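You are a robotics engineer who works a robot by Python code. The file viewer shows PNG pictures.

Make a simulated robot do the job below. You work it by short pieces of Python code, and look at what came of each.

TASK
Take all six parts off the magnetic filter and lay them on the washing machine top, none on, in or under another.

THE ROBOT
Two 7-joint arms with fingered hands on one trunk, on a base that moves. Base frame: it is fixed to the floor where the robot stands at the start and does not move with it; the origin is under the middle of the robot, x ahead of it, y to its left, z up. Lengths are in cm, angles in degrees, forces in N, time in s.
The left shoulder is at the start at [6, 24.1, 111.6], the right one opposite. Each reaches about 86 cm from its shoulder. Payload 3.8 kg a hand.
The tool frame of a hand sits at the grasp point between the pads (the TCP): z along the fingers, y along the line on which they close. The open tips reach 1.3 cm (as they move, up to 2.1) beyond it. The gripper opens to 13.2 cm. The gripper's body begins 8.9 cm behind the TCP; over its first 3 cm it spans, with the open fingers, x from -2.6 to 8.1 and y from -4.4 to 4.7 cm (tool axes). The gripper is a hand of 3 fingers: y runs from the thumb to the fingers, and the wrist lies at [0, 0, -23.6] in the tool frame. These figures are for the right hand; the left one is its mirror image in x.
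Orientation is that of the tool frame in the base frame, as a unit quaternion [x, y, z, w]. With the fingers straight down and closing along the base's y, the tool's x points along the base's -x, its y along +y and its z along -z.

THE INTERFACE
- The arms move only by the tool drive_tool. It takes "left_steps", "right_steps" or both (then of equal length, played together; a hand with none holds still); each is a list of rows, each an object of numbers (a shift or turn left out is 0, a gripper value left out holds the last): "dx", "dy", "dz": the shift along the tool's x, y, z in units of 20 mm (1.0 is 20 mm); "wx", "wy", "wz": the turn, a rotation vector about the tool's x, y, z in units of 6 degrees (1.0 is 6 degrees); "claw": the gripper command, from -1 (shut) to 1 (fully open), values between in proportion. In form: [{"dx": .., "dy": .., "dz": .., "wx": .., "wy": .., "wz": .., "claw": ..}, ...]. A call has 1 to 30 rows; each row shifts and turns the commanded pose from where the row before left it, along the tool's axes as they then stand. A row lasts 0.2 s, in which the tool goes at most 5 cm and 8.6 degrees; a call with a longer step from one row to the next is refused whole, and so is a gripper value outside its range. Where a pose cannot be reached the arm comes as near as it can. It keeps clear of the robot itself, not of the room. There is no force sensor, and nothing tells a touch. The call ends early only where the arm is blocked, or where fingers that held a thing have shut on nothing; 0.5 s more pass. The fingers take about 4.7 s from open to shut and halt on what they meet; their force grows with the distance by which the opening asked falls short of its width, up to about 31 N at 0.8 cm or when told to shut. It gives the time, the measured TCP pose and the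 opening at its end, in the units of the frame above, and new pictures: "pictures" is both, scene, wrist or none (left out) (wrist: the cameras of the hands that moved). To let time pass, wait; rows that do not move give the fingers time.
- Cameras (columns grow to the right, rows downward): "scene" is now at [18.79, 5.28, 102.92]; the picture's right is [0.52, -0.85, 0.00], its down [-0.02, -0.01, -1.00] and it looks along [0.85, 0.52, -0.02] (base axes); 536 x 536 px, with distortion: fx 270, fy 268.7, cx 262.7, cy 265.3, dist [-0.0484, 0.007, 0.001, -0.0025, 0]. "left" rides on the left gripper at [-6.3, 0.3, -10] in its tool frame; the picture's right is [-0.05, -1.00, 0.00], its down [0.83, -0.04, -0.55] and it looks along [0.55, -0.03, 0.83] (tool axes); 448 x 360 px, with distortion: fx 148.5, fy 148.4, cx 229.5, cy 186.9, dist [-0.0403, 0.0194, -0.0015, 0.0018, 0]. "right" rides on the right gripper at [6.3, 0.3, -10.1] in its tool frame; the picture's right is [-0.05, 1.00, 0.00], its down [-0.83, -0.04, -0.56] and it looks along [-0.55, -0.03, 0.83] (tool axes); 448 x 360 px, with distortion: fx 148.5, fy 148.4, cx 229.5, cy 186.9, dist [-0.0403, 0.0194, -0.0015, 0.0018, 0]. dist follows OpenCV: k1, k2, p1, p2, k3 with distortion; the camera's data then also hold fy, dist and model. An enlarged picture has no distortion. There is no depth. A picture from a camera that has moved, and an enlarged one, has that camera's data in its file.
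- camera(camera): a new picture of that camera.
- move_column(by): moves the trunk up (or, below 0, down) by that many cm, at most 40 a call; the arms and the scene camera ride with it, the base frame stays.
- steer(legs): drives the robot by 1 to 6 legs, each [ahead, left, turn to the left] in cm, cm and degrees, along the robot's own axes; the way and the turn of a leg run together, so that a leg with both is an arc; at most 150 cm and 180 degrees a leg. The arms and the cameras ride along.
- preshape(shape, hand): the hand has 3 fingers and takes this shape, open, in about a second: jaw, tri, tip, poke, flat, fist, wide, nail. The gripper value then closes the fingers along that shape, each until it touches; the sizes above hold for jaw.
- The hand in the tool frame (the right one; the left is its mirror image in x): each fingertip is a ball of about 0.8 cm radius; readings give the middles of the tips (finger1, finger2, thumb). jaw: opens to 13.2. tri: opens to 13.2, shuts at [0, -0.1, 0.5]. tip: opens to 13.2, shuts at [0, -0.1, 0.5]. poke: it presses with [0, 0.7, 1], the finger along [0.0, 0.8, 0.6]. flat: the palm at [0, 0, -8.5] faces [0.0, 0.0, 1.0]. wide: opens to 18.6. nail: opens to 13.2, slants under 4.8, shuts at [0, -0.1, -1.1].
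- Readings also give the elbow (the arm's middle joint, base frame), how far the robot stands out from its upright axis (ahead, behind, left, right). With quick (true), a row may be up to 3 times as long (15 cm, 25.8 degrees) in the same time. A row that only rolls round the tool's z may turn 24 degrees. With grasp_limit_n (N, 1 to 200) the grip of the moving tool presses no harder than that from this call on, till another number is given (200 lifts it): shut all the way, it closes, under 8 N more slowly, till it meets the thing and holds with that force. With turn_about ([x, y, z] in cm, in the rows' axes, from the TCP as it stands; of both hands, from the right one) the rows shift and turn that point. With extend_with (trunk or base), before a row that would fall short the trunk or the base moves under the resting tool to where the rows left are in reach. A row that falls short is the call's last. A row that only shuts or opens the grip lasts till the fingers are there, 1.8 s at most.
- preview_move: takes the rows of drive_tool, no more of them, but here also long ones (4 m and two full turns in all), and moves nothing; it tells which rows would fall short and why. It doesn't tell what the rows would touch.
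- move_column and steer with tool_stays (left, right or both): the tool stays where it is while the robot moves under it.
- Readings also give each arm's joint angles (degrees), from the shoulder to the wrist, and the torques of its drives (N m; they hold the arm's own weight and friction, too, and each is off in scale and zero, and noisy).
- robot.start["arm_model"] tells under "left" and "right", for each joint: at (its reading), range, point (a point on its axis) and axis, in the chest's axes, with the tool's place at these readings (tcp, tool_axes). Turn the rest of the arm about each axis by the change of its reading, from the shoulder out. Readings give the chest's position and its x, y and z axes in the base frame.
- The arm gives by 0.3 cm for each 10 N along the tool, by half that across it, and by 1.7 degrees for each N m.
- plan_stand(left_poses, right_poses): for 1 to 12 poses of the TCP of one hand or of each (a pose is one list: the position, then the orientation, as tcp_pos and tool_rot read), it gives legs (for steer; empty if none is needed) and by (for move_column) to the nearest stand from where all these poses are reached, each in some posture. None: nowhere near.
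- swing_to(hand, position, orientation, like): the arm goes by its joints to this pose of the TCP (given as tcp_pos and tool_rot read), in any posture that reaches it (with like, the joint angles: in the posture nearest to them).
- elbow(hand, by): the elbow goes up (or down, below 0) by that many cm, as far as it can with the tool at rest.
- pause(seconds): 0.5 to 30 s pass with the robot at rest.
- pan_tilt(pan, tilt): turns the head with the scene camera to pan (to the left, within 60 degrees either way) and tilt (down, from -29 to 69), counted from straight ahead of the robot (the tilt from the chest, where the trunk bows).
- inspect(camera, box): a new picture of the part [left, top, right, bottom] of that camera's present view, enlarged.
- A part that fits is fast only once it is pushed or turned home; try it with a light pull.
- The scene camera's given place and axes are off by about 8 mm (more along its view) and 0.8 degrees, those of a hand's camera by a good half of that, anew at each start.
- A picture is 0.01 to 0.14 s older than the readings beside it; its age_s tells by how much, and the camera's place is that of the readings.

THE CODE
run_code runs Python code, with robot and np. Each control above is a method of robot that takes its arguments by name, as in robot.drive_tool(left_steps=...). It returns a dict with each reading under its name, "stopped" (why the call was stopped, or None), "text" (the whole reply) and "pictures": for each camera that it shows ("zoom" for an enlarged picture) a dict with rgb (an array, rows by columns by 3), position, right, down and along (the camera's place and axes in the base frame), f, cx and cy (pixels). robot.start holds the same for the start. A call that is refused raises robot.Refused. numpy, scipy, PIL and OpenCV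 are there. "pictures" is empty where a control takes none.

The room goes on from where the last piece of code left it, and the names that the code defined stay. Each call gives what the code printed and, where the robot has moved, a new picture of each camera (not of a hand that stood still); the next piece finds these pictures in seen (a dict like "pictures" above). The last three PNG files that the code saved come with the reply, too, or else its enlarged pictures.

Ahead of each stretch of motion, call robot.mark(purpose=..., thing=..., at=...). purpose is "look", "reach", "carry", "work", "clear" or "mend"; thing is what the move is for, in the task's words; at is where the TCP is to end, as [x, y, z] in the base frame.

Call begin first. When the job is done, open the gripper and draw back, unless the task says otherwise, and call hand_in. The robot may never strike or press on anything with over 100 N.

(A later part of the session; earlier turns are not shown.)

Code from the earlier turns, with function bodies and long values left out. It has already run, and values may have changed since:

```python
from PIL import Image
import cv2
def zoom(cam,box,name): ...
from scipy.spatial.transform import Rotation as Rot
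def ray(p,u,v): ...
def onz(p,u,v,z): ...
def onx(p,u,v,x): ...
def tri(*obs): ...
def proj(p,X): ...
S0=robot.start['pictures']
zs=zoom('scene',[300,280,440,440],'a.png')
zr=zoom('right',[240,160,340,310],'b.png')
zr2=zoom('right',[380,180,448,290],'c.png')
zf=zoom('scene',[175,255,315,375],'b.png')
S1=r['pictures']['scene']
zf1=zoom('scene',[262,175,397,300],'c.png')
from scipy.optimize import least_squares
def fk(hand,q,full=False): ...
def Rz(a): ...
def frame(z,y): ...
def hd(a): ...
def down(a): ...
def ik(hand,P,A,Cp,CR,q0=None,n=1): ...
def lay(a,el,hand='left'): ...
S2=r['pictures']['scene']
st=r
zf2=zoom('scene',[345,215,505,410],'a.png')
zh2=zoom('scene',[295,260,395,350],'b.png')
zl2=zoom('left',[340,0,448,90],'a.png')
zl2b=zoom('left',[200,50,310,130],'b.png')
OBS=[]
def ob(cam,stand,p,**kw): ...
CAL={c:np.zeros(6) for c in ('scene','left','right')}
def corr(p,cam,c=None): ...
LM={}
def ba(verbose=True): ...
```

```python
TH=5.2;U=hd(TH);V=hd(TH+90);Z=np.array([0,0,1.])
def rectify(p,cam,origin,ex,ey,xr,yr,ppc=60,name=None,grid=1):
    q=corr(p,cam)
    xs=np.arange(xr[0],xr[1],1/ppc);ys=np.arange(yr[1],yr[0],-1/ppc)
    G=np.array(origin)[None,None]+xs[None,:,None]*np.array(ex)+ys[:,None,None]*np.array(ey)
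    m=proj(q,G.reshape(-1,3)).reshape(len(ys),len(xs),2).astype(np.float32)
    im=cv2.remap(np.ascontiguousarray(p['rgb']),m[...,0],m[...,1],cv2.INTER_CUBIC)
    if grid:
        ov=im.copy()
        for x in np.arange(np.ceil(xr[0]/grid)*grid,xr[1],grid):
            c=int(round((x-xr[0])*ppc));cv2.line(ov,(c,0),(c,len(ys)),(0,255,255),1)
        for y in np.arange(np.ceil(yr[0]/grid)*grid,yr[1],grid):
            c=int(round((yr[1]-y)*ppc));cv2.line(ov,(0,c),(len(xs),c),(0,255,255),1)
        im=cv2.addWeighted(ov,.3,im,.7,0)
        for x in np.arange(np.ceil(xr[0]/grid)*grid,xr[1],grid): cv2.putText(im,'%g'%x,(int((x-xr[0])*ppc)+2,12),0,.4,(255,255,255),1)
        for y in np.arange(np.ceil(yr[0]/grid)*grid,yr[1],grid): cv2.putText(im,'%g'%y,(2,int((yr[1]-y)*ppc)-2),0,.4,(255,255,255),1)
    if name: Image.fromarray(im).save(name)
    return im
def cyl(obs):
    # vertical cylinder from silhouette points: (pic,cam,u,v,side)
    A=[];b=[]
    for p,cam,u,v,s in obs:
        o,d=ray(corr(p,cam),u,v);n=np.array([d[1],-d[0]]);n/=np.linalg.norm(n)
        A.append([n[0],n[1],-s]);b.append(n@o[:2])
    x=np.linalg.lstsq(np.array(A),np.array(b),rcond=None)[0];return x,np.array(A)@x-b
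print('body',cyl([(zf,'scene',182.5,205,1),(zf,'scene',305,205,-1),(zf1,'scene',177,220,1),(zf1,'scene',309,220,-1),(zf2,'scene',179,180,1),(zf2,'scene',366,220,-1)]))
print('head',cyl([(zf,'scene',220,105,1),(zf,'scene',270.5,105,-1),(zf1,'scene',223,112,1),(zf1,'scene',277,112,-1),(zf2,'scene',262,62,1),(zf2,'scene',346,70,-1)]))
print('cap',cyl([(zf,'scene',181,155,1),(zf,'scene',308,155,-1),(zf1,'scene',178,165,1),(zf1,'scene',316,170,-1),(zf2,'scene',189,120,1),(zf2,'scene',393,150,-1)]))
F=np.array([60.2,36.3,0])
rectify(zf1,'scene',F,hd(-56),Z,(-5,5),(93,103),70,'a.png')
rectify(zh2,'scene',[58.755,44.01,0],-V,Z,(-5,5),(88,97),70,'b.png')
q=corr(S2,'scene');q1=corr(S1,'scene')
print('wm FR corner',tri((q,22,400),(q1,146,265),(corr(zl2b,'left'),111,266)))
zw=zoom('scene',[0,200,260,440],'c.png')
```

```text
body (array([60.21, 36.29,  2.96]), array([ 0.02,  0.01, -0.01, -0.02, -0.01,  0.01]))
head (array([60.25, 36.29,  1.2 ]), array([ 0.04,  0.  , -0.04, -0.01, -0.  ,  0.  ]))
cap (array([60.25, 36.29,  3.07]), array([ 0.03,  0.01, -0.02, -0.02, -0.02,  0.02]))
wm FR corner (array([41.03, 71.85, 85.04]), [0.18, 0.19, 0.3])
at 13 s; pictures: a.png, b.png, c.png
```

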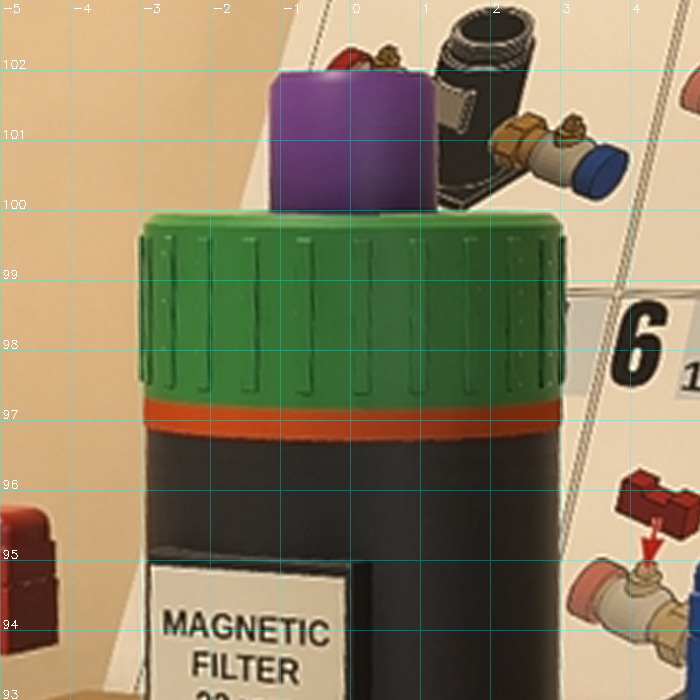

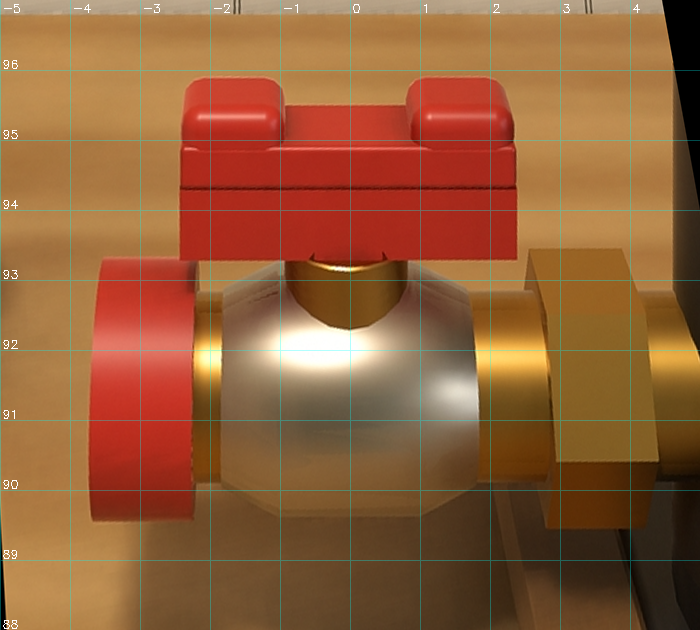

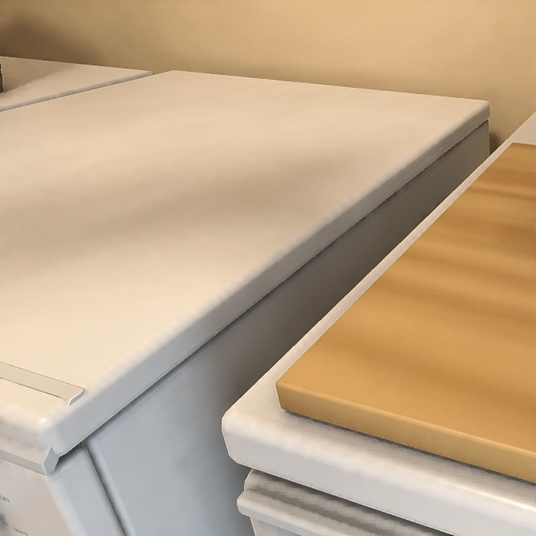

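```python
print(tri((corr(zw,'scene'),83,391),(corr(zl2b,'left'),109,227)),tri((corr(zw,'scene'),69,401),(corr(zl2b,'left'),109,240)))
from scipy.spatial.transform import Slerp
from scipy.ndimage import gaussian_filter1d
F=np.array([60.23,36.29,0])
def cur(h): return np.array(st[h+'_tcp_pos'],float),Rot.from_quat(st[h+'_tool_rot']).as_matrix()
def cl(o): return float(np.clip(o/6.6-1,-1,1))
def path(h,wps,v=4.0,w=7.5,blend=2.0,n=None,start=None,ease=True):
    P0,A0=cur(h) if start is None else start
    Ps=[P0];As=[A0]
    for P,A in wps: Ps.append(np.array(P,float));As.append(As[-1] if A is None else A)
    Ps=np.array(Ps);Rs=Rot.from_matrix(np.array(As))
    seg=[max(np.linalg.norm(Ps[i+1]-Ps[i])/v,np.degrees((Rs[i].inv()*Rs[i+1]).magnitude())/w,1e-3) for i in range(len(wps))]
    T=np.r_[0,np.cumsum(seg)];tt=np.linspace(0,T[-1],600)
    PP=np.stack([np.interp(tt,T,Ps[:,k]) for k in range(3)],1)
    if len(wps)>1 and blend:
        sgm=blend/v/2/(tt[1]);ext=np.r_[2*PP[0]-PP[:0:-1],PP,2*PP[-1]-PP[-2::-1]]
        PP=gaussian_filter1d(ext,sgm,axis=0,mode='nearest')[599:1199]
    N=n or int(np.ceil(T[-1]+(1.0 if ease else 0)))
    wts=np.ones(N)
    if ease and N>2: wts[0]=wts[-1]=.5
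    ts=np.clip(np.cumsum(wts)/wts.sum()*T[-1],0,T[-1]);sl=Slerp(T,Rs)
    out=[(np.array([np.interp(t,tt,PP[:,k]) for k in range(3)]),sl(t).as_matrix()) for t in ts]
    out[-1]=(Ps[-1],As[-1])
    return torows((P0,A0),out)
def torows(s,seq):
    P,A=s;rows=[]
    for Q,B in seq:
        d=A.T@(Q-P)/2;w=np.degrees(Rot.from_matrix(A.T@B).as_rotvec())/6
        rows.append({k:float(x) for k,x in zip(('dx','dy','dz','wx','wy','wz'),np.r_[d,w])});P,A=Q,B
    return rows
def rep(h):
    P,A=cur(h);print('t',st['time'],'stop',st['stopped'],h,'tcp',P,'z',A[:,2].round(3).tolist(),'yaw(y)',round(np.degrees(np.arctan2(A[1,1],A[0,1])),1),'open',st[h+'_opening'],'\n  tips',st[h+'_fingertips'],'\n  q',st[h+'_joint angles'],'tq',st[h+'_joint torques'],'elbow',st[h+'_elbow'])
    ex=[l for l in st['text'].split('\n') if l.split(':')[0] not in robot.start]
    if ex: print('  !!',ex)
def drive(h,rows,quiet=False):
    global st
    for i in range(0,len(rows),30):
        st=robot.drive_tool(**{h+'_steps':rows[i:i+30]})
        if st['stopped'] or 'short' in st['text']: rep(h);return False
    if not quiet: rep(h)
    return True
def go(h,wps,op=None,quiet=False,**kw):
    rows=path(h,wps,**kw)
    if op is not None: rows[0]['claw']=cl(op)
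    return drive(h,rows,quiet)
def prev(h,wps,**kw):
    rows=path(h,wps,**kw)
    n=len(rows)
    if n>30: kw['n']=30;rows=path(h,wps,**kw)
    print(n,'rows:',robot.preview_move(**{h+'_steps':rows})['text'])
RED=np.array([59.53,44.08,0]);BLUE=2*F-RED
Ah=down(185.2)
prev('left',[(RED+[0,3,108],Ah),(RED+[0,0,99.5],Ah)])
```

```text
(array([42.97, 72.21, 85.5 ]), [0.01, 0.01]) (array([42.29, 72.17, 85.49]), [0.01, 0.01])
16 rows: left hand would fall short: row 8, 9, 10, 11, 12, 13, 14, 16 (row 8: joint 2 at its end (1 is at the shoulder); short by 0.9 cm and 2.0 degrees; another posture of the arm reaches the last pose; with extend_with the robot looks for a place from which the rows are in reach)
left fingertips at the last pose, as now bent (base frame): [[52.0, 44.7, 99.1], [52.3, 42.3, 99.1], [67.0, 44.9, 99.2]]
at 13 s; pictures: scene
```

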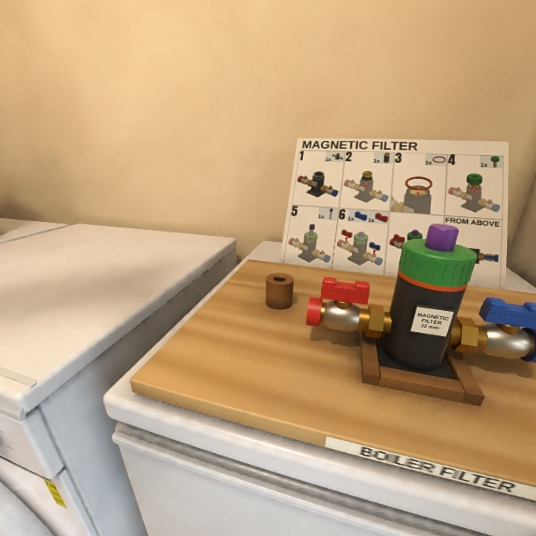

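```python
def chest(): return np.array(st['chest position']),np.array(st['chest axes']).T
Cp,CR=chest()
Pt=RED+[0,2,107]
for seed in ([100,50,-65,95,-90,90,60],[110,45,-85,95,-80,80,60]):
    e,qt=ik('left',Pt,Ah,Cp,CR,seed)[0];print(e,qt)
    q0=np.array(st['left_joint angles'])
    for s in np.linspace(0,1,7):
        P,A,pts=fk('left',q0+s*(qt-q0),True);print('  ',Cp+CR@P,(CR@A)[:,2],'elbow',Cp+CR@pts[3],'wrist',Cp+CR@pts[5])
```

```text
0.0 [116.  46. -94.  85. -65.  82.  64.]
   [ 39.4   71.29 118.42] [ 0.  0. -1.] elbow [ 13.49  86.07 139.97] wrist [ 39.39  71.26 142.06]
   [ 43.    73.89 117.11] [ 0.09 -0.25 -0.97] elbow [ 13.94  90.83 133.27] wrist [ 40.88  79.68 139.93]
   [ 47.61  72.4  113.98] [ 0.09 -0.43 -0.9 ] elbow [ 18.55  92.75 127.11] wrist [ 45.49  82.6  135.19]
   [ 52.31  66.6  110.77] [ 0.01 -0.52 -0.86] elbow [ 25.91  91.3  123.56] wrist [ 52.06  78.84 130.99]
   [ 55.66  58.33 108.34] [-0.09 -0.47 -0.88] elbow [ 33.75  86.52 123.69] wrist [ 57.75  69.5  129.06]
   [ 57.52  50.63 106.71] [-0.12 -0.29 -0.95] elbow [ 39.67  79.04 127.31] wrist [ 60.3   57.47 129.16]
   [ 59.52  45.95 106.58] [-0. -0. -1.] elbow [ 41.9   69.91 133.14] wrist [ 59.56  45.95 130.21]
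0.0 [116.  46. -94.  85. -65.  82.  64.]
   [ 39.4   71.29 118.42] [ 0.  0. -1.] elbow [ 13.49  86.07 139.97] wrist [ 39.39  71.26 142.06]
   [ 43.    73.89 117.11] [ 0.09 -0.25 -0.97] elbow [ 13.94  90.83 133.27] wrist [ 40.88  79.68 139.93]
   [ 47.61  72.4  113.98] [ 0.09 -0.43 -0.9 ] elbow [ 18.55  92.75 127.11] wrist [ 45.49  82.6  135.19]
   [ 52.31  66.6  110.77] [ 0.01 -0.52 -0.86] elbow [ 25.91  91.3  123.56] wrist [ 52.06  78.84 130.99]
   [ 55.66  58.33 108.34] [-0.09 -0.47 -0.88] elbow [ 33.75  86.52 123.69] wrist [ 57.75  69.5  129.06]
   [ 57.52  50.63 106.71] [-0.12 -0.29 -0.95] elbow [ 39.67  79.04 127.31] wrist [ 60.3   57.47 129.16]
   [ 59.52  45.95 106.58] [-0. -0. -1.] elbow [ 41.9   69.91 133.14] wrist [ 59.56  45.95 130.21]
at 13 s; pictures: none, as the robot has not moved
```

```python
robot.mark(purpose='reach',thing='red valve handle',at=(RED+[0,0,95.1]).tolist())
st=robot.swing_to(hand='left',position=Pt.tolist(),orientation=Rot.from_matrix(Ah).as_quat().tolist(),like=[110,46,-82,86,-72,86,62])
rep('left')
La=robot.camera(camera='left')['pictures']['left']
go('left',[(RED+[0,0,99.5],Ah)],op=4.5,v=1.0)
```

```text
t 17.8 stop None left tcp [ 59.56  46.04 106.95] z [-0.003, 0.003, -1.0] yaw(y) -174.8 open 13.15 
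  tips [[-1.17, 7.38, 0.54], [1.2, 7.38, 0.48], [-0.07, -7.51, 0.43]] 
  q [111.1, 46.2, -85.5, 84.7, -69.9, 87.6, 65.7] tq [18.69, 4.16, 6.75, -1.8, 0.05, -0.11, -0.03] elbow [42.26, 70.74, 130.63]
t 20.1 stop None left tcp [59.55 44.14 99.57] z [0.006, -0.005, -1.0] yaw(y) -174.9 open 4.49 
  tips [[-1.21, 2.97, 0.58], [1.26, 2.99, 0.59], [0.02, -3.28, 0.46]] 
  q [105.4, 42.2, -88.0, 86.4, -75.5, 80.3, 69.2] tq [19.46, 4.76, 6.62, -1.53, 0.05, -0.09, -0.04] elbow [43.87, 69.3, 127.39]
  !! ["left joints allow a turn about the tool's z of: [240.0, -130.0]"]
at 20 s; pictures: scene, left
```

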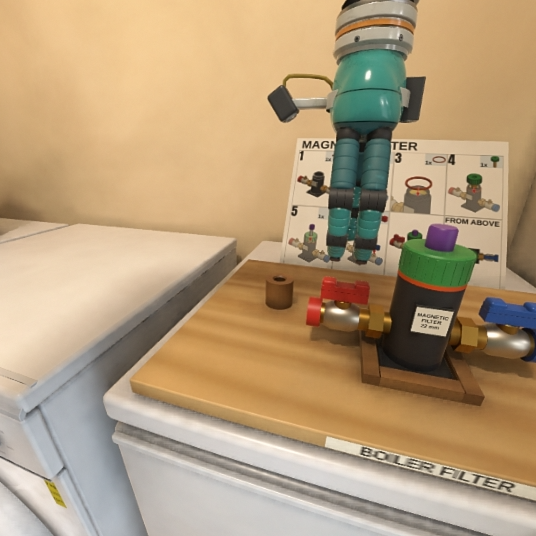

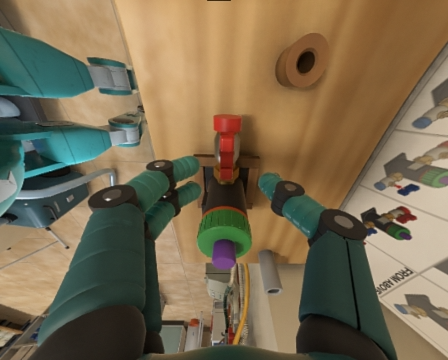

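```python
def tips(h):
    P,A=cur(h);return np.array(st[h+'_fingertips'])@A.T+P
def circ(c,r,n=Z,k=48):
    n=np.array(n,float);n/=np.linalg.norm(n);a=np.cross(n,[.3,.9,.1]);a/=np.linalg.norm(a);b=np.cross(n,a)
    t=np.linspace(0,2*np.pi,k)[:,None];return np.array(c)+r*(np.cos(t)*a+np.sin(t)*b)
def view(cam,X,rad,name,lines=(),hands=(),up=1.6):
    p0=robot.camera(camera=cam)['pictures'][cam];q=corr(p0,cam)
    c=proj(q,X)[0];s=rad*q['f']/((np.array(X)-q['position'])@q['along']);H,W=p0['rgb'].shape[:2]
    sx=s*W/H
    box=[max(0,c[0]-sx),max(0,c[1]-s),min(W,c[0]+sx),min(H,c[1]+s)]
    p=robot.inspect(camera=cam,box=[int(round(b)) for b in box])['pictures']['zoom']
    if name: draw(p,cam,name,lines,hands,up)
    return p
def draw(p,cam,name,lines=(),hands=(),up=1.6):
    q=corr(p,cam)
    im=cv2.resize(p['rgb'],None,fx=up,fy=up,interpolation=cv2.INTER_CUBIC);lines=list(lines)
    for h in hands:
        for t in tips(h): lines.append(circ(t,.8,t-q['position']))
    for L in lines:
        m=(proj(q,L)+.5)*up-.5;cv2.polylines(im,[(m*16).astype(np.int32)],False,(255,255,0),1,cv2.LINE_AA,4)
    Image.fromarray(im).save(name)
def rect(c,a,b,ua=None):
    ua=U if ua is None else ua;va=np.cross(Z,ua)
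    return np.array([np.array(c)+i*a*ua+j*b*va for i,j in((1,1),(1,-1),(-1,-1),(-1,1),(1,1))])
model=[rect(RED+[0,0,93.3],.8,2.4),rect(RED+[0,0,94.9],.8,2.4),circ(F+[0,0,99.95],3),circ(F+[0,0,101.95],1.2),rect(F+[0,0,88.3],5.17,5.17)]
za=view('scene',RED+[0,-1,97],6,'a.png',model,['left'])
zb=view('left',RED+[0,-3,97],6,'b.png',model,['left'],2)
```

```text
at 20 s; pictures: a.png, b.png
```

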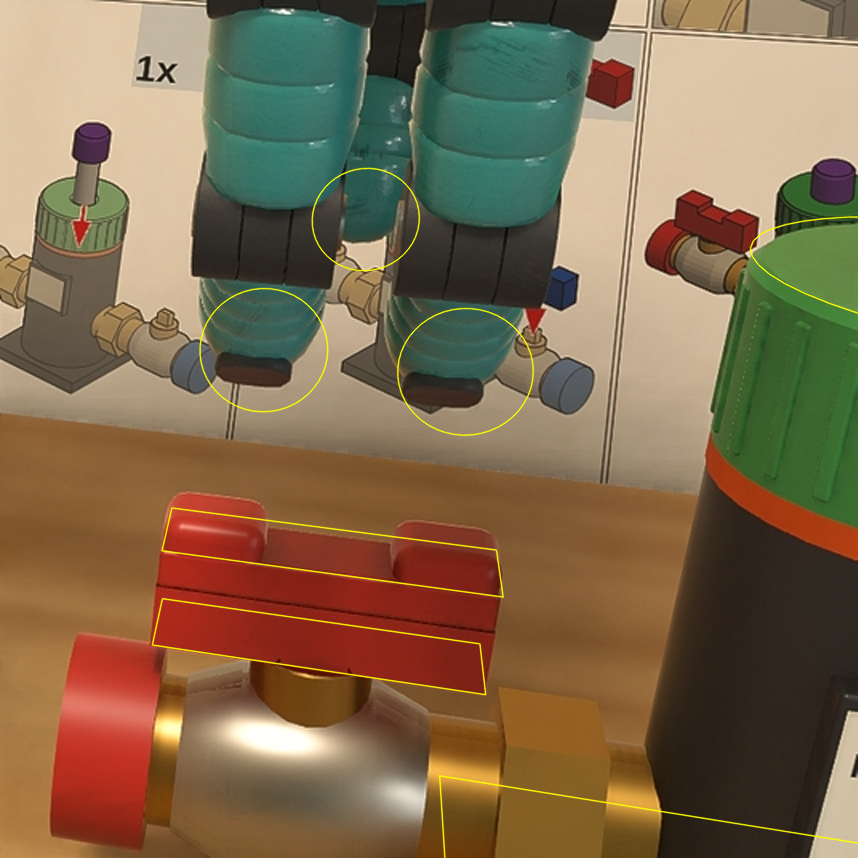

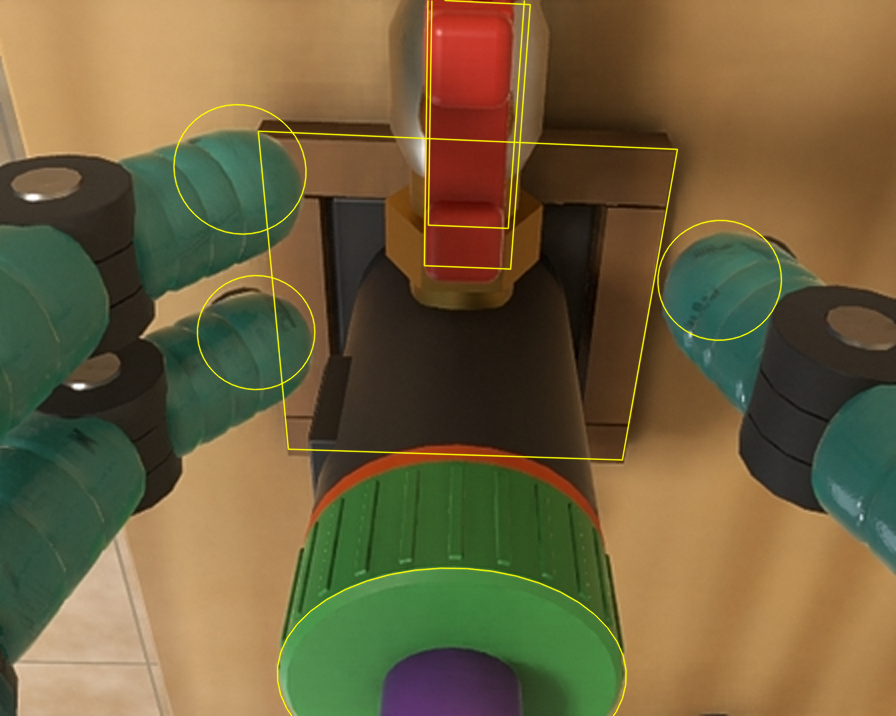

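```python
KN=[]
T=tips('left')
for t,uv in zip(T,[(258,320),(450,342),(362,192)]): KN.append(('scene',za,np.array(uv)/1.6,t))
for t,uv in zip(T,[(243,190),(256,346),(723,290)]): KN.append(('left',zb,np.array(uv)/2,t))
ob('left',1,zb,fFLb=(264/2,121/2),fFRt=(288/2,450/2))
def ba(verbose=True):
    names=sorted({o[0] for o in OBS if sum(1 for q in OBS if q[0]==o[0])>1})
    ob_=[o for o in OBS if o[0] in names]
    X0=np.array([tri(*[(corr(o[3],o[1]),*o[4]) for o in ob_ if o[0]==n])[0] for n in names])
    pre=[]
    for n,cam,stand,p,uv in ob_+[(k[3],k[0],1,k[1],k[2]) for k in KN]:
        M=np.stack([p['right'],p['down'],p['along']],1);o,d=ray(p,*uv)
        dc=np.linalg.solve(M,d);U_,_,Vt=np.linalg.svd(M);M=U_@Vt
        kn=not isinstance(n,str)
        pre.append((n if kn else names.index(n),['scene','left','right'].index(cam),stand,o,M,dc/np.linalg.norm(dc),0.08/np.linalg.norm(n-o) if kn else np.hypot(1.0/p['f'],0.0015 if cam=='scene' else .003)))
    sg=np.r_[[.5,.5,.8,.6,.6,.6],[.3,.3,.45,.35,.35,.35]*2,[.2,.2,.1,.15]]
    def f(x):
        X=x[22:].reshape(-1,3);res=[]
        Rc=[Rot.from_rotvec(np.radians(x[6*i+3:6*i+6])).as_matrix() for i in range(3)];R0=Rz(x[21])
        for i,c,stand,o,M,dc,s in pre:
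            oo=o+M@x[6*c:6*c+3];d=M@Rc[c]@dc
            if stand==0: oo=R0@oo+x[18:21];d=R0@d
            e=(X[i] if isinstance(i,int) else i)-oo;res.append(np.cross(e/np.linalg.norm(e),d)/s)
        return np.r_[np.ravel(res),x[:22]/sg]
    s=least_squares(f,np.r_[np.zeros(22),X0.ravel()],loss='soft_l1',f_scale=2)
    sd=np.sqrt(np.diag(np.linalg.inv(s.jac.T@s.jac)))
    for i,c in enumerate(['scene','left','right']): CAL[c]=s.x[6*i:6*i+6];print(c,CAL[c],sd[6*i:6*i+6])
    print('stand',s.x[18:22])
    rr=np.linalg.norm(s.fun[:-22].reshape(-1,3),axis=1);print('known',rr[len(ob_):])
    for i,n in enumerate(names):
        LM[n]=s.x[22+3*i:25+3*i]
        if verbose: print(n,LM[n],sd[22+3*i:25+3*i],[round(float(rr[k]),1) for k,o in enumerate(ob_) if o[0]==n])
ob('scene',1,zw,st1=(83,391),st2=(69,401));ob('left',1,zl2b,st1=(109,227),st2=(109,240))
ba()
c=cyl([(zf,'scene',182.5,205,1),(zf,'scene',305,205,-1),(zf1,'scene',177,220,1),(zf1,'scene',309,220,-1),(zf2,'scene',179,180,1),(zf2,'scene',366,220,-1)]);print(c)
F=np.r_[c[0][:2]+[.02,0],0];dz=(LM['rBL'][2]+LM['rBR'][2])/2-93.3
RED=(LM['rBL']+LM['rBR'])/2+.8*U;RED[2]=0;BLUE=2*F-RED;print(F,RED,dz)
model=[rect(RED+[0,0,93.3+dz],.8,2.4),rect(RED+[0,0,94.9+dz],.8,2.4),circ(F+[0,0,99.95+dz],3),circ(F+[0,0,101.95+dz],1.2),rect(F+[0,0,88.3+dz],5.17,5.17)]
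draw(za,'scene','a.png',model,['left']);draw(zb,'left','b.png',model,['left'],2)
```

```text
scene [-0.11 -0.11  1.73 -0.09 -0.2  -0.7 ] [0.14 0.12 0.09 0.23 0.25 0.1 ]
left [ 0.05 -0.22  0.11 -0.15 -0.1   0.34] [0.08 0.07 0.14 0.2  0.24 0.18]
right [-0.02 -0.24  0.71  0.19 -0.21 -0.13] [0.16 0.21 0.25 0.33 0.32 0.28]
stand [-0.04  0.03 -0.04  0.03]
known [0.56 0.97 0.84 0.84 0.27 0.56]
bBL [59.99 30.71 92.87] [0.16 0.09 0.09] [0.5, 0.5, 0.0]
bBR [59.55 25.6  93.11] [1.22 0.57 0.27] [0.2, 0.2]
boBR [83.27 11.42 87.3 ] [1.71 0.25 0.51] [0.0, 0.0]
boFL [46.13 61.82 86.64] [0.12 0.14 0.16] [0.2, 0.4, 0.6, 0.2]
boFR [51.34  8.24 86.61] [0.35 0.15 0.25] [0.1, 0.2]
fFLb [54.5  40.79 86.72] [0.09 0.07 0.09] [0.6, 0.2, 0.6, 0.2, 0.7]
fFRb [55.45 30.51 86.78] [0.14 0.09 0.1 ] [0.5, 0.6, 0.6]
fFRt [55.42 30.54 88.  ] [0.11 0.09 0.09] [0.6, 1.3, 0.8, 0.2, 0.4]
lBL [56.9  37.34 92.12] [0.14 0.07 0.09] [0.3, 0.3, 0.0]
lBR [57.19 34.38 92.16] [0.14 0.08 0.09] [0.3, 0.2, 0.0, 0.2]
lTL [56.92 37.4  94.7 ] [0.15 0.07 0.09] [0.1, 0.0, 0.0]
lTR [57.21 34.4  94.72] [0.14 0.08 0.08] [0.8, 0.5, 0.6, 0.4]
rBL [58.48 46.25 92.91] [0.18 0.07 0.11] [0.4, 0.5, 0.0]
rBR [58.91 41.47 92.96] [0.16 0.07 0.1 ] [0.6, 0.5, 0.2]
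rail [57.23 13.14 87.88] [0.44 0.16 0.24] [0.4, 0.7]
st1 [42.96 72.22 84.99] [0.13 0.17 0.19] [0.2, 0.3]
st2 [42.29 72.18 84.98] [0.13 0.17 0.19] [0.0, 0.0]
tube [71.99 15.05 95.82] [1.06 0.25 0.22] [0.2, 0.3]
(array([60.19, 36.13,  2.96]), array([ 0.02,  0.01, -0.01, -0.01, -0.  ,  0.  ]))
[60.21 36.13  0.  ] [59.49 43.93  0.  ] -0.3654156833009097
at 20 s; pictures: a.png, b.png
```

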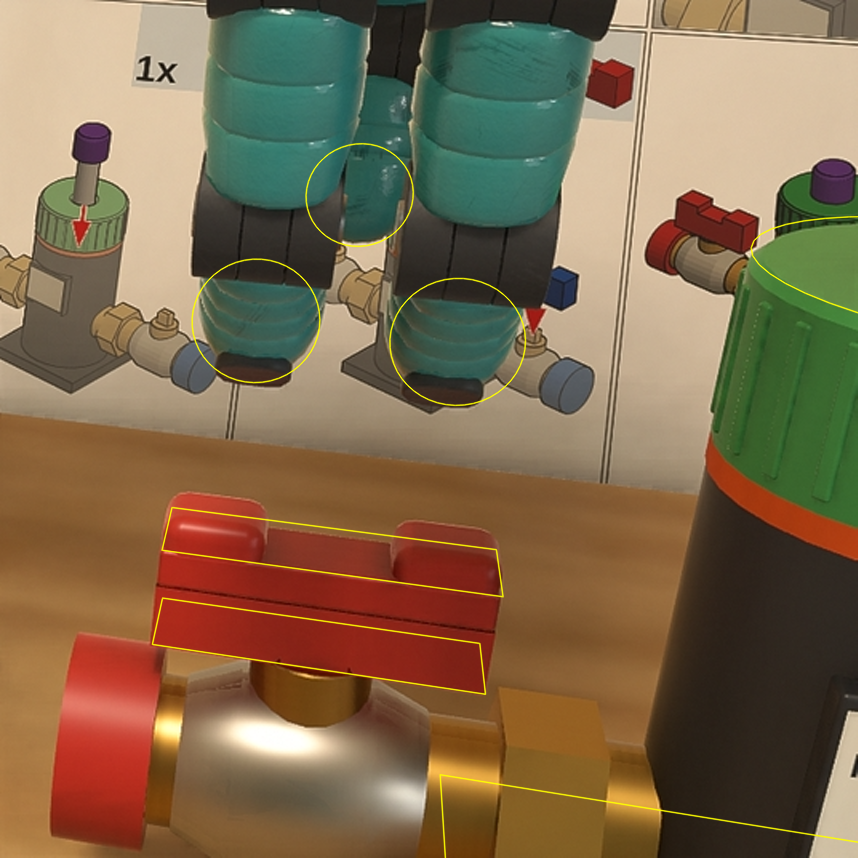

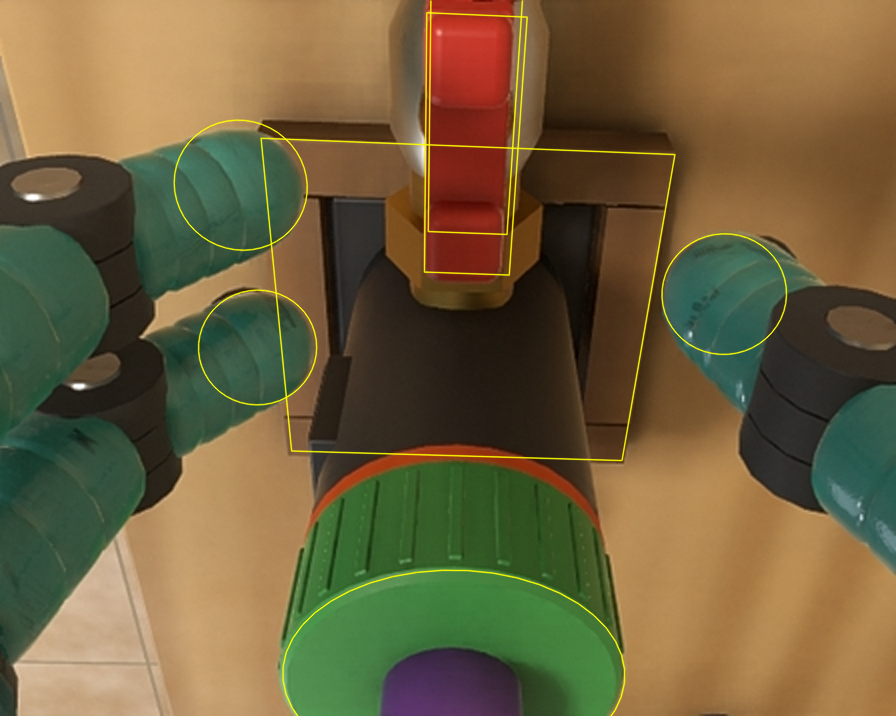

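```python
def grip(h,N,c=-1,extra=0):
    global st
    st=robot.drive_tool(**{h+'_steps':[{'claw':c}]+[{}]*extra},grasp_limit_n=N);rep(h)
G=RED-.1*U+[0,0,94.35]
go('left',[(G,Ah)],op=3.4,v=1.5)
grip('left',22)
ref=view('scene',F+[0,2,93],9,'a.png')
go('left',[(G+[0,0,.6],Ah)],v=.2,ease=False)
z=view('scene',F+[0,2,93],9,'b.png')
```

```text
t 21.4 stop None left tcp [59.39 43.96 94.33] z [0.003, 0.003, -1.0] yaw(y) -174.8 open 3.42 
  tips [[-1.23, 2.55, 0.44], [1.18, 2.51, 0.49], [-0.01, -2.58, 0.38]] 
  q [101.2, 39.9, -90.3, 86.4, -79.4, 76.1, 70.5] tq [20.54, 4.69, 6.75, -1.28, 0.04, -0.08, -0.03] elbow [44.46, 68.82, 124.66]
  !! ["left joints allow a turn about the tool's z of: [240.0, -100.0]"]
t 23.0 stop None left tcp [59.47 43.96 94.4 ] z [0.003, 0.003, -1.0] yaw(y) -174.8 open 1.14 
  tips [[-1.21, 1.23, 0.51], [1.17, 1.17, 0.46], [-0.04, -1.35, 0.28]] 
  q [101.2, 39.9, -90.3, 86.6, -79.4, 76.1, 70.6] tq [20.11, 4.44, 7.11, -1.78, -0.03, -0.01, -0.07] elbow [44.46, 68.82, 124.66]
  !! ["left joints allow a turn about the tool's z of: [240.0, -100.0]"]
t 23.9 stop None left tcp [59.39 43.84 94.63] z [-0.007, 0.001, -1.0] yaw(y) -174.8 open 1.13 
  tips [[-1.21, 1.23, 0.51], [1.17, 1.17, 0.46], [-0.04, -1.35, 0.28]] 
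  q [101.4, 39.9, -90.0, 86.1, -78.7, 76.6, 70.1] tq [23.05, 5.34, 7.87, -2.06, -0.07, 0.56, -0.02] elbow [44.63, 69.13, 124.85]
  !! ["left joints allow a turn about the tool's z of: [240.0, -100.0]"]
at 24 s; pictures: scene, left, a.png, b.png
```

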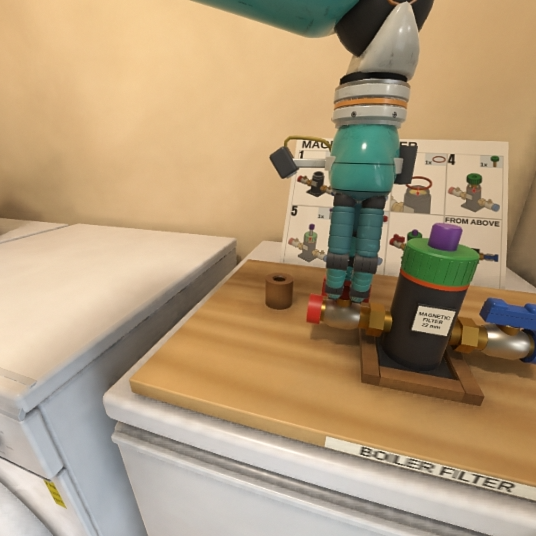

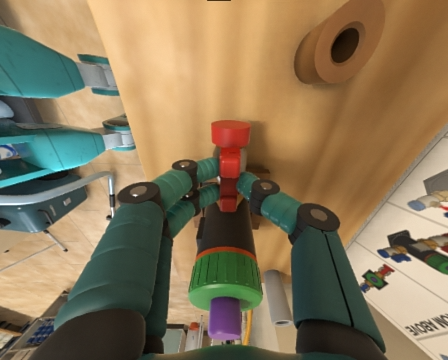

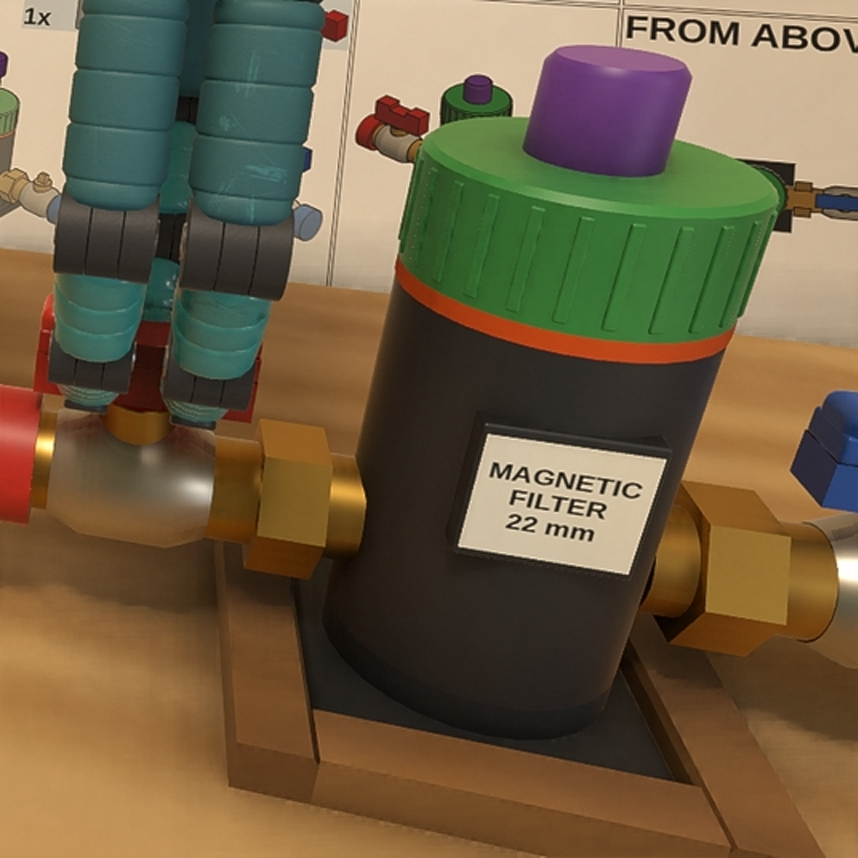

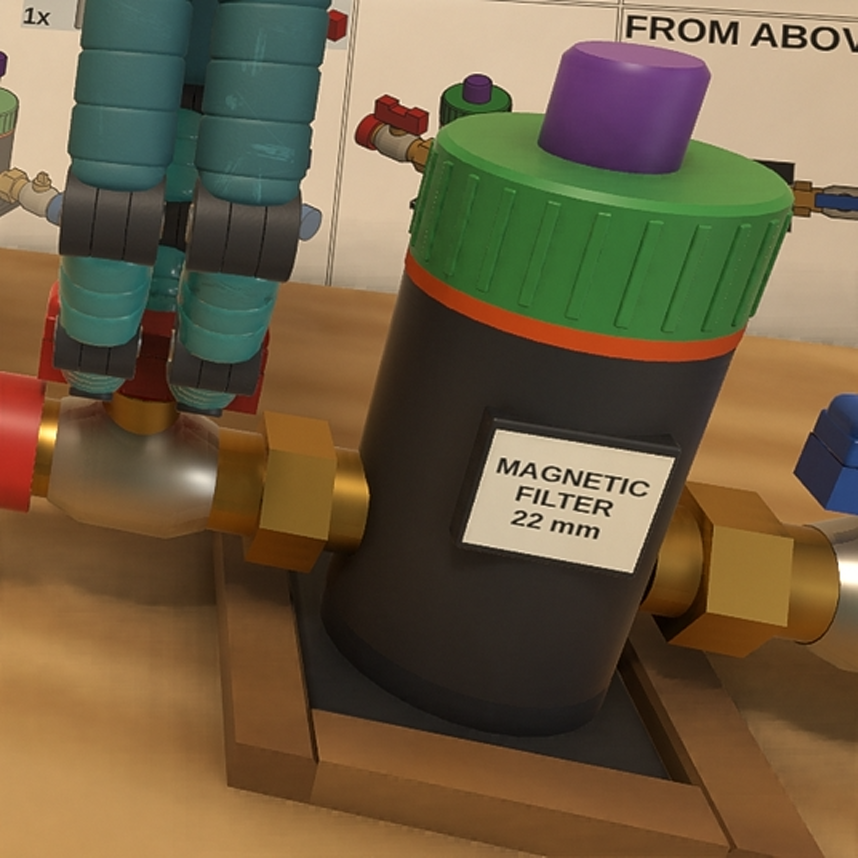

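```python
def side(t,a=TH): return frame(hd(a+90)*np.cos(np.radians(t))-Z*np.sin(np.radians(t)),hd(a))
Ar=side(17)
HB=F+[0,0,96.2]-.5*Ar[:,2]
Cp,CR=chest()
print(ik('right',HB,Ar,Cp,CR,st['right_joint angles']))
print(ik('right',F-11.3*V+[0,0,91],side(22),Cp,CR,st['right_joint angles']))
pre=HB-7*Ar[:,2]+[0,0,1.5]
prev('right',[(pre-6*V-3*U+[0,0,3],Ar),(pre,Ar),(HB,Ar)])
z=view('scene',cur('left')[0]+[0,0,10],11,None)
rectify(z,'scene',cur('left')[0],-V,Z,(-10,8),(-2,20),40,'a.png')
```

```text
[(0.0, array([ 47.,  30., -22.,  78., 110., -75.,  20.]))]
[(0.0, array([ 45.,  39., -23.,  66., 115., -83.,   6.]))]
20 rows: every row is in reach
right fingertips at the last pose, as now bent (base frame): [[67.4, 37.1, 97.3], [67.5, 36.4, 95.0], [52.6, 35.3, 96.2]]
at 24 s; pictures: scene, a.png
```

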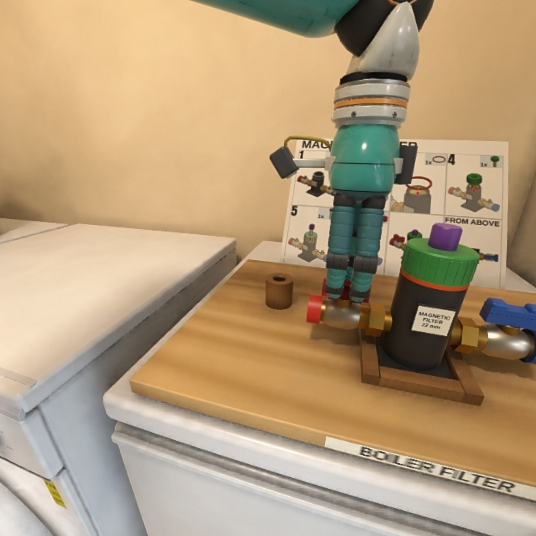

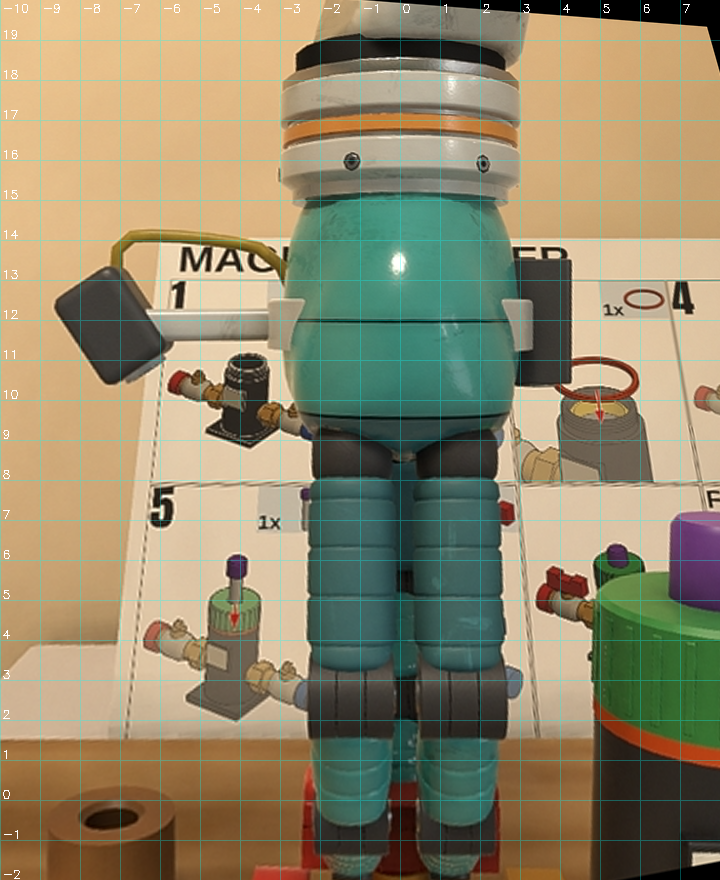

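```python
def both(lrows,rrows):
    global st
    n=max(len(lrows),len(rrows));lrows=lrows+[{}]*(n-len(lrows));rrows=rrows+[{}]*(n-len(rrows))
    for i in range(0,n,30):
        st=robot.drive_tool(left_steps=lrows[i:i+30],right_steps=rrows[i:i+30])
        if st['stopped'] or 'short' in st['text']: break
    rep('left');rep('right')
HB=F+[0,0,96.0]-.5*Ar[:,2]
pre=HB-5*Ar[:,2]+[0,0,1.0]
robot.mark(purpose='reach',thing='magnetic filter body',at=HB.tolist())
rr=path('right',[(pre-8*V-3*U+[0,0,4],Ar),(pre,Ar)],blend=4);rr[0]['claw']=cl(8.5)
both([{'dz':.1},{'dz':.1}],rr)
```

```text
t 28.0 stop None left tcp [59.22 43.98 94.27] z [-0.007, 0.001, -1.0] yaw(y) -174.8 open 1.13 
  tips [[-1.21, 1.23, 0.51], [1.17, 1.17, 0.46], [-0.04, -1.35, 0.28]] 
  q [101.2, 40.0, -90.1, 86.3, -78.9, 76.4, 70.3] tq [21.21, 4.52, 8.07, -1.58, 0.21, -0.31, -0.08] elbow [44.55, 69.39, 124.78]
  !! ["left joints allow a turn about the tool's z of: [240.0, -100.0]", "right joints allow a turn about the tool's z of: [180.0, -190.0]"]
t 28.0 stop None right tcp [60.81 30.86 98.58] z [-0.088, 0.953, -0.291] yaw(y) 5.4 open 8.29 
  tips [[1.16, 5.02, 0.55], [-1.19, 4.95, 0.53], [-0.01, -5.13, 0.46]] 
  q [52.8, 46.0, -37.3, 77.5, 130.8, -68.4, 12.0] tq [13.19, 8.08, 5.54, 2.42, 0.46, 0.08, -0.06] elbow [35.68, -3.83, 104.49]
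  !! ["left joints allow a turn about the tool's z of: [240.0, -100.0]", "right joints allow a turn about the tool's z of: [180.0, -190.0]"]
at 28 s; pictures: scene, right
```

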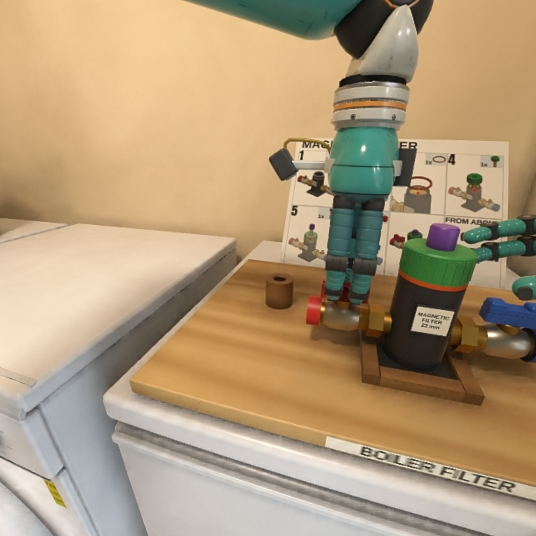

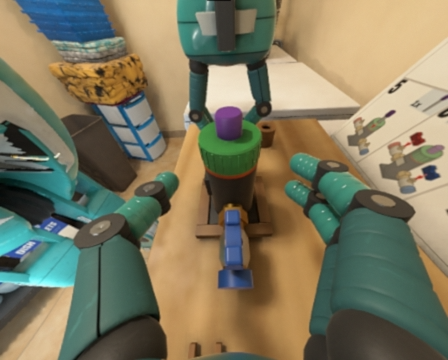

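```python
Rb=seen['right']
go('right',[(HB,Ar)],v=1.5)
grip('right',200)
robot.mark(purpose='work',thing='red valve handle',at=(G+[0,0,1.0]).tolist())
go('left',[(G+[0,0,1.0],Ah)],v=.25,ease=False)
z=view('scene',F+[0,2,93],9,'b.png')
```

```text
t 29.4 stop None right tcp [60.17 35.78 96.11] z [-0.087, 0.952, -0.293] yaw(y) 5.2 open 8.29 
  tips [[1.16, 5.02, 0.55], [-1.19, 4.95, 0.53], [-0.01, -5.13, 0.46]] 
  q [53.1, 41.5, -41.2, 78.4, 128.0, -62.6, 12.9] tq [12.8, 5.97, 5.52, 3.57, 0.41, 0.35, -0.03] elbow [36.32, -1.8, 102.98]
  !! ["right joints allow a turn about the tool's z of: [180.0, -190.0]"]
t 31.4 stop None right tcp [60.18 35.79 96.11] z [-0.086, 0.952, -0.294] yaw(y) 5.1 open 5.18 
  tips [[1.17, 3.4, 0.51], [-1.14, 3.37, 0.42], [0.0, -3.47, 0.37]] 
  q [53.1, 41.5, -41.2, 78.5, 128.0, -62.5, 13.0] tq [12.51, 7.05, 5.7, 3.99, 0.55, -0.02, 0.08] elbow [36.32, -1.8, 102.98]
  !! ["right joints allow a turn about the tool's z of: [180.0, -190.0]"]
t 32.7 stop None left tcp [59.44 43.75 95.63] z [-0.002, 0.004, -1.0] yaw(y) -174.6 open 1.14 
  tips [[-1.21, 1.23, 0.51], [1.17, 1.17, 0.46], [-0.04, -1.35, 0.28]] 
  q [102.2, 40.0, -89.6, 86.1, -78.5, 77.3, 70.3] tq [20.33, 4.16, 6.83, -1.65, 0.16, 0.08, -0.03] elbow [44.33, 68.95, 125.36]
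  !! ["left joints allow a turn about the tool's z of: [240.0, -100.0]"]
at 33 s; pictures: scene, right, left, b.png
```

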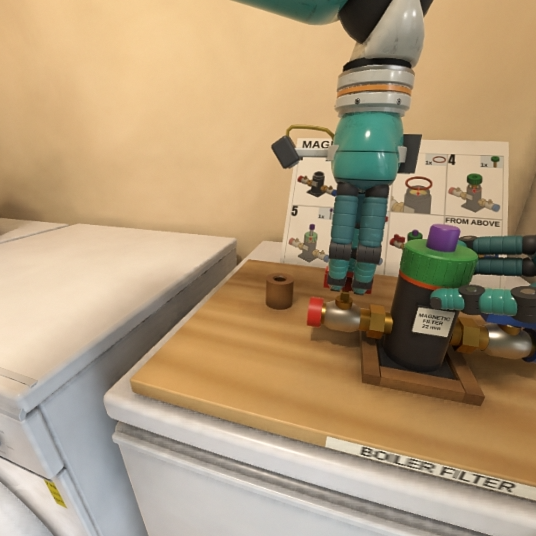

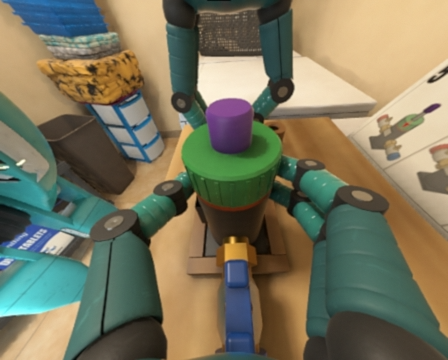

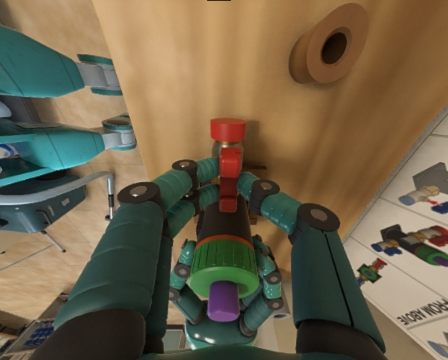

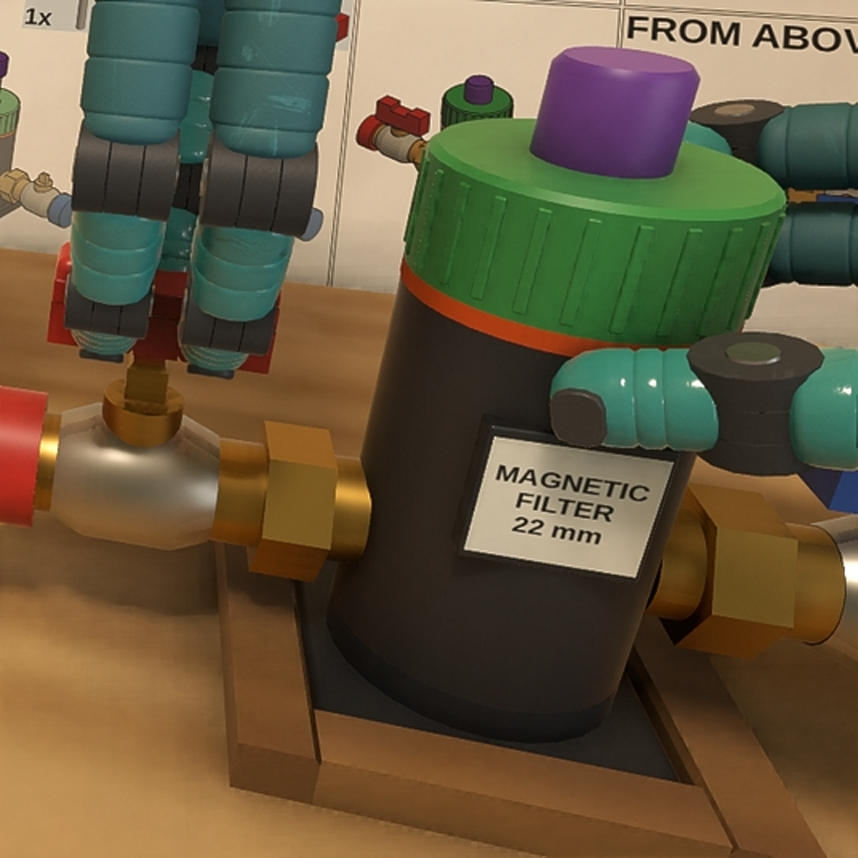

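```python
def onp(p,cam,u,v,X,n):
    o,d=ray(corr(p,cam),u,v);return o+d*((np.array(X)-o)@n)/(d@n)
P,A=cur('left')
print([onp(z,'scene',u/1.6,v/1.6,P-.7*U,U)-P for u,v in((49,341),(267,371))])
W1=np.array([69,83,86.45])
wp=[(P+[0,0,3.5],Ah),(W1+[-1,-4,9],Ah),(W1+[0,0,4],Ah),(W1+[0,0,.8],Ah)]
pv=robot.preview_move(left_steps=path('left',wp,blend=3))['text'];print(pv)
if 'every row' in pv:
    robot.mark(purpose='carry',thing='red valve handle',at=W1.tolist())
    go('left',wp,blend=3)
    z=view('scene',W1,6,'a.png',[rect(W1*[1,1,0]+.1*U+[0,0,85],.75,2.4)],['left'])
    zb=view('left',W1-[0,0,1],4,'b.png',[rect(W1*[1,1,0]+.1*U+[0,0,85],.75,2.4)])
```

```text
[array([-0.91,  2.3 , -1.38]), array([-0.48, -2.4 , -1.38])]
every row is in reach
left fingertips at the last pose, as now bent (base frame): [[67.8, 84.2, 86.5], [68.0, 81.8, 86.6], [70.4, 83.2, 86.8]]
t 36.0 stop None left tcp [69.06 83.14 87.06] z [0.0, -0.006, -1.0] yaw(y) -174.7 open 1.14 
  tips [[-1.21, 1.23, 0.51], [1.17, 1.17, 0.46], [-0.04, -1.35, 0.28]] 
  q [81.1, 55.7, -87.1, 39.5, -74.6, 75.6, 4.0] tq [19.88, 6.66, 3.76, -1.58, -0.04, -0.14, 0.0] elbow [40.29, 79.84, 117.13]
  !! ["left joints allow a turn about the tool's z of: [170.0, -170.0]"]
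at 36 s; pictures: scene, left, a.png, b.png
```

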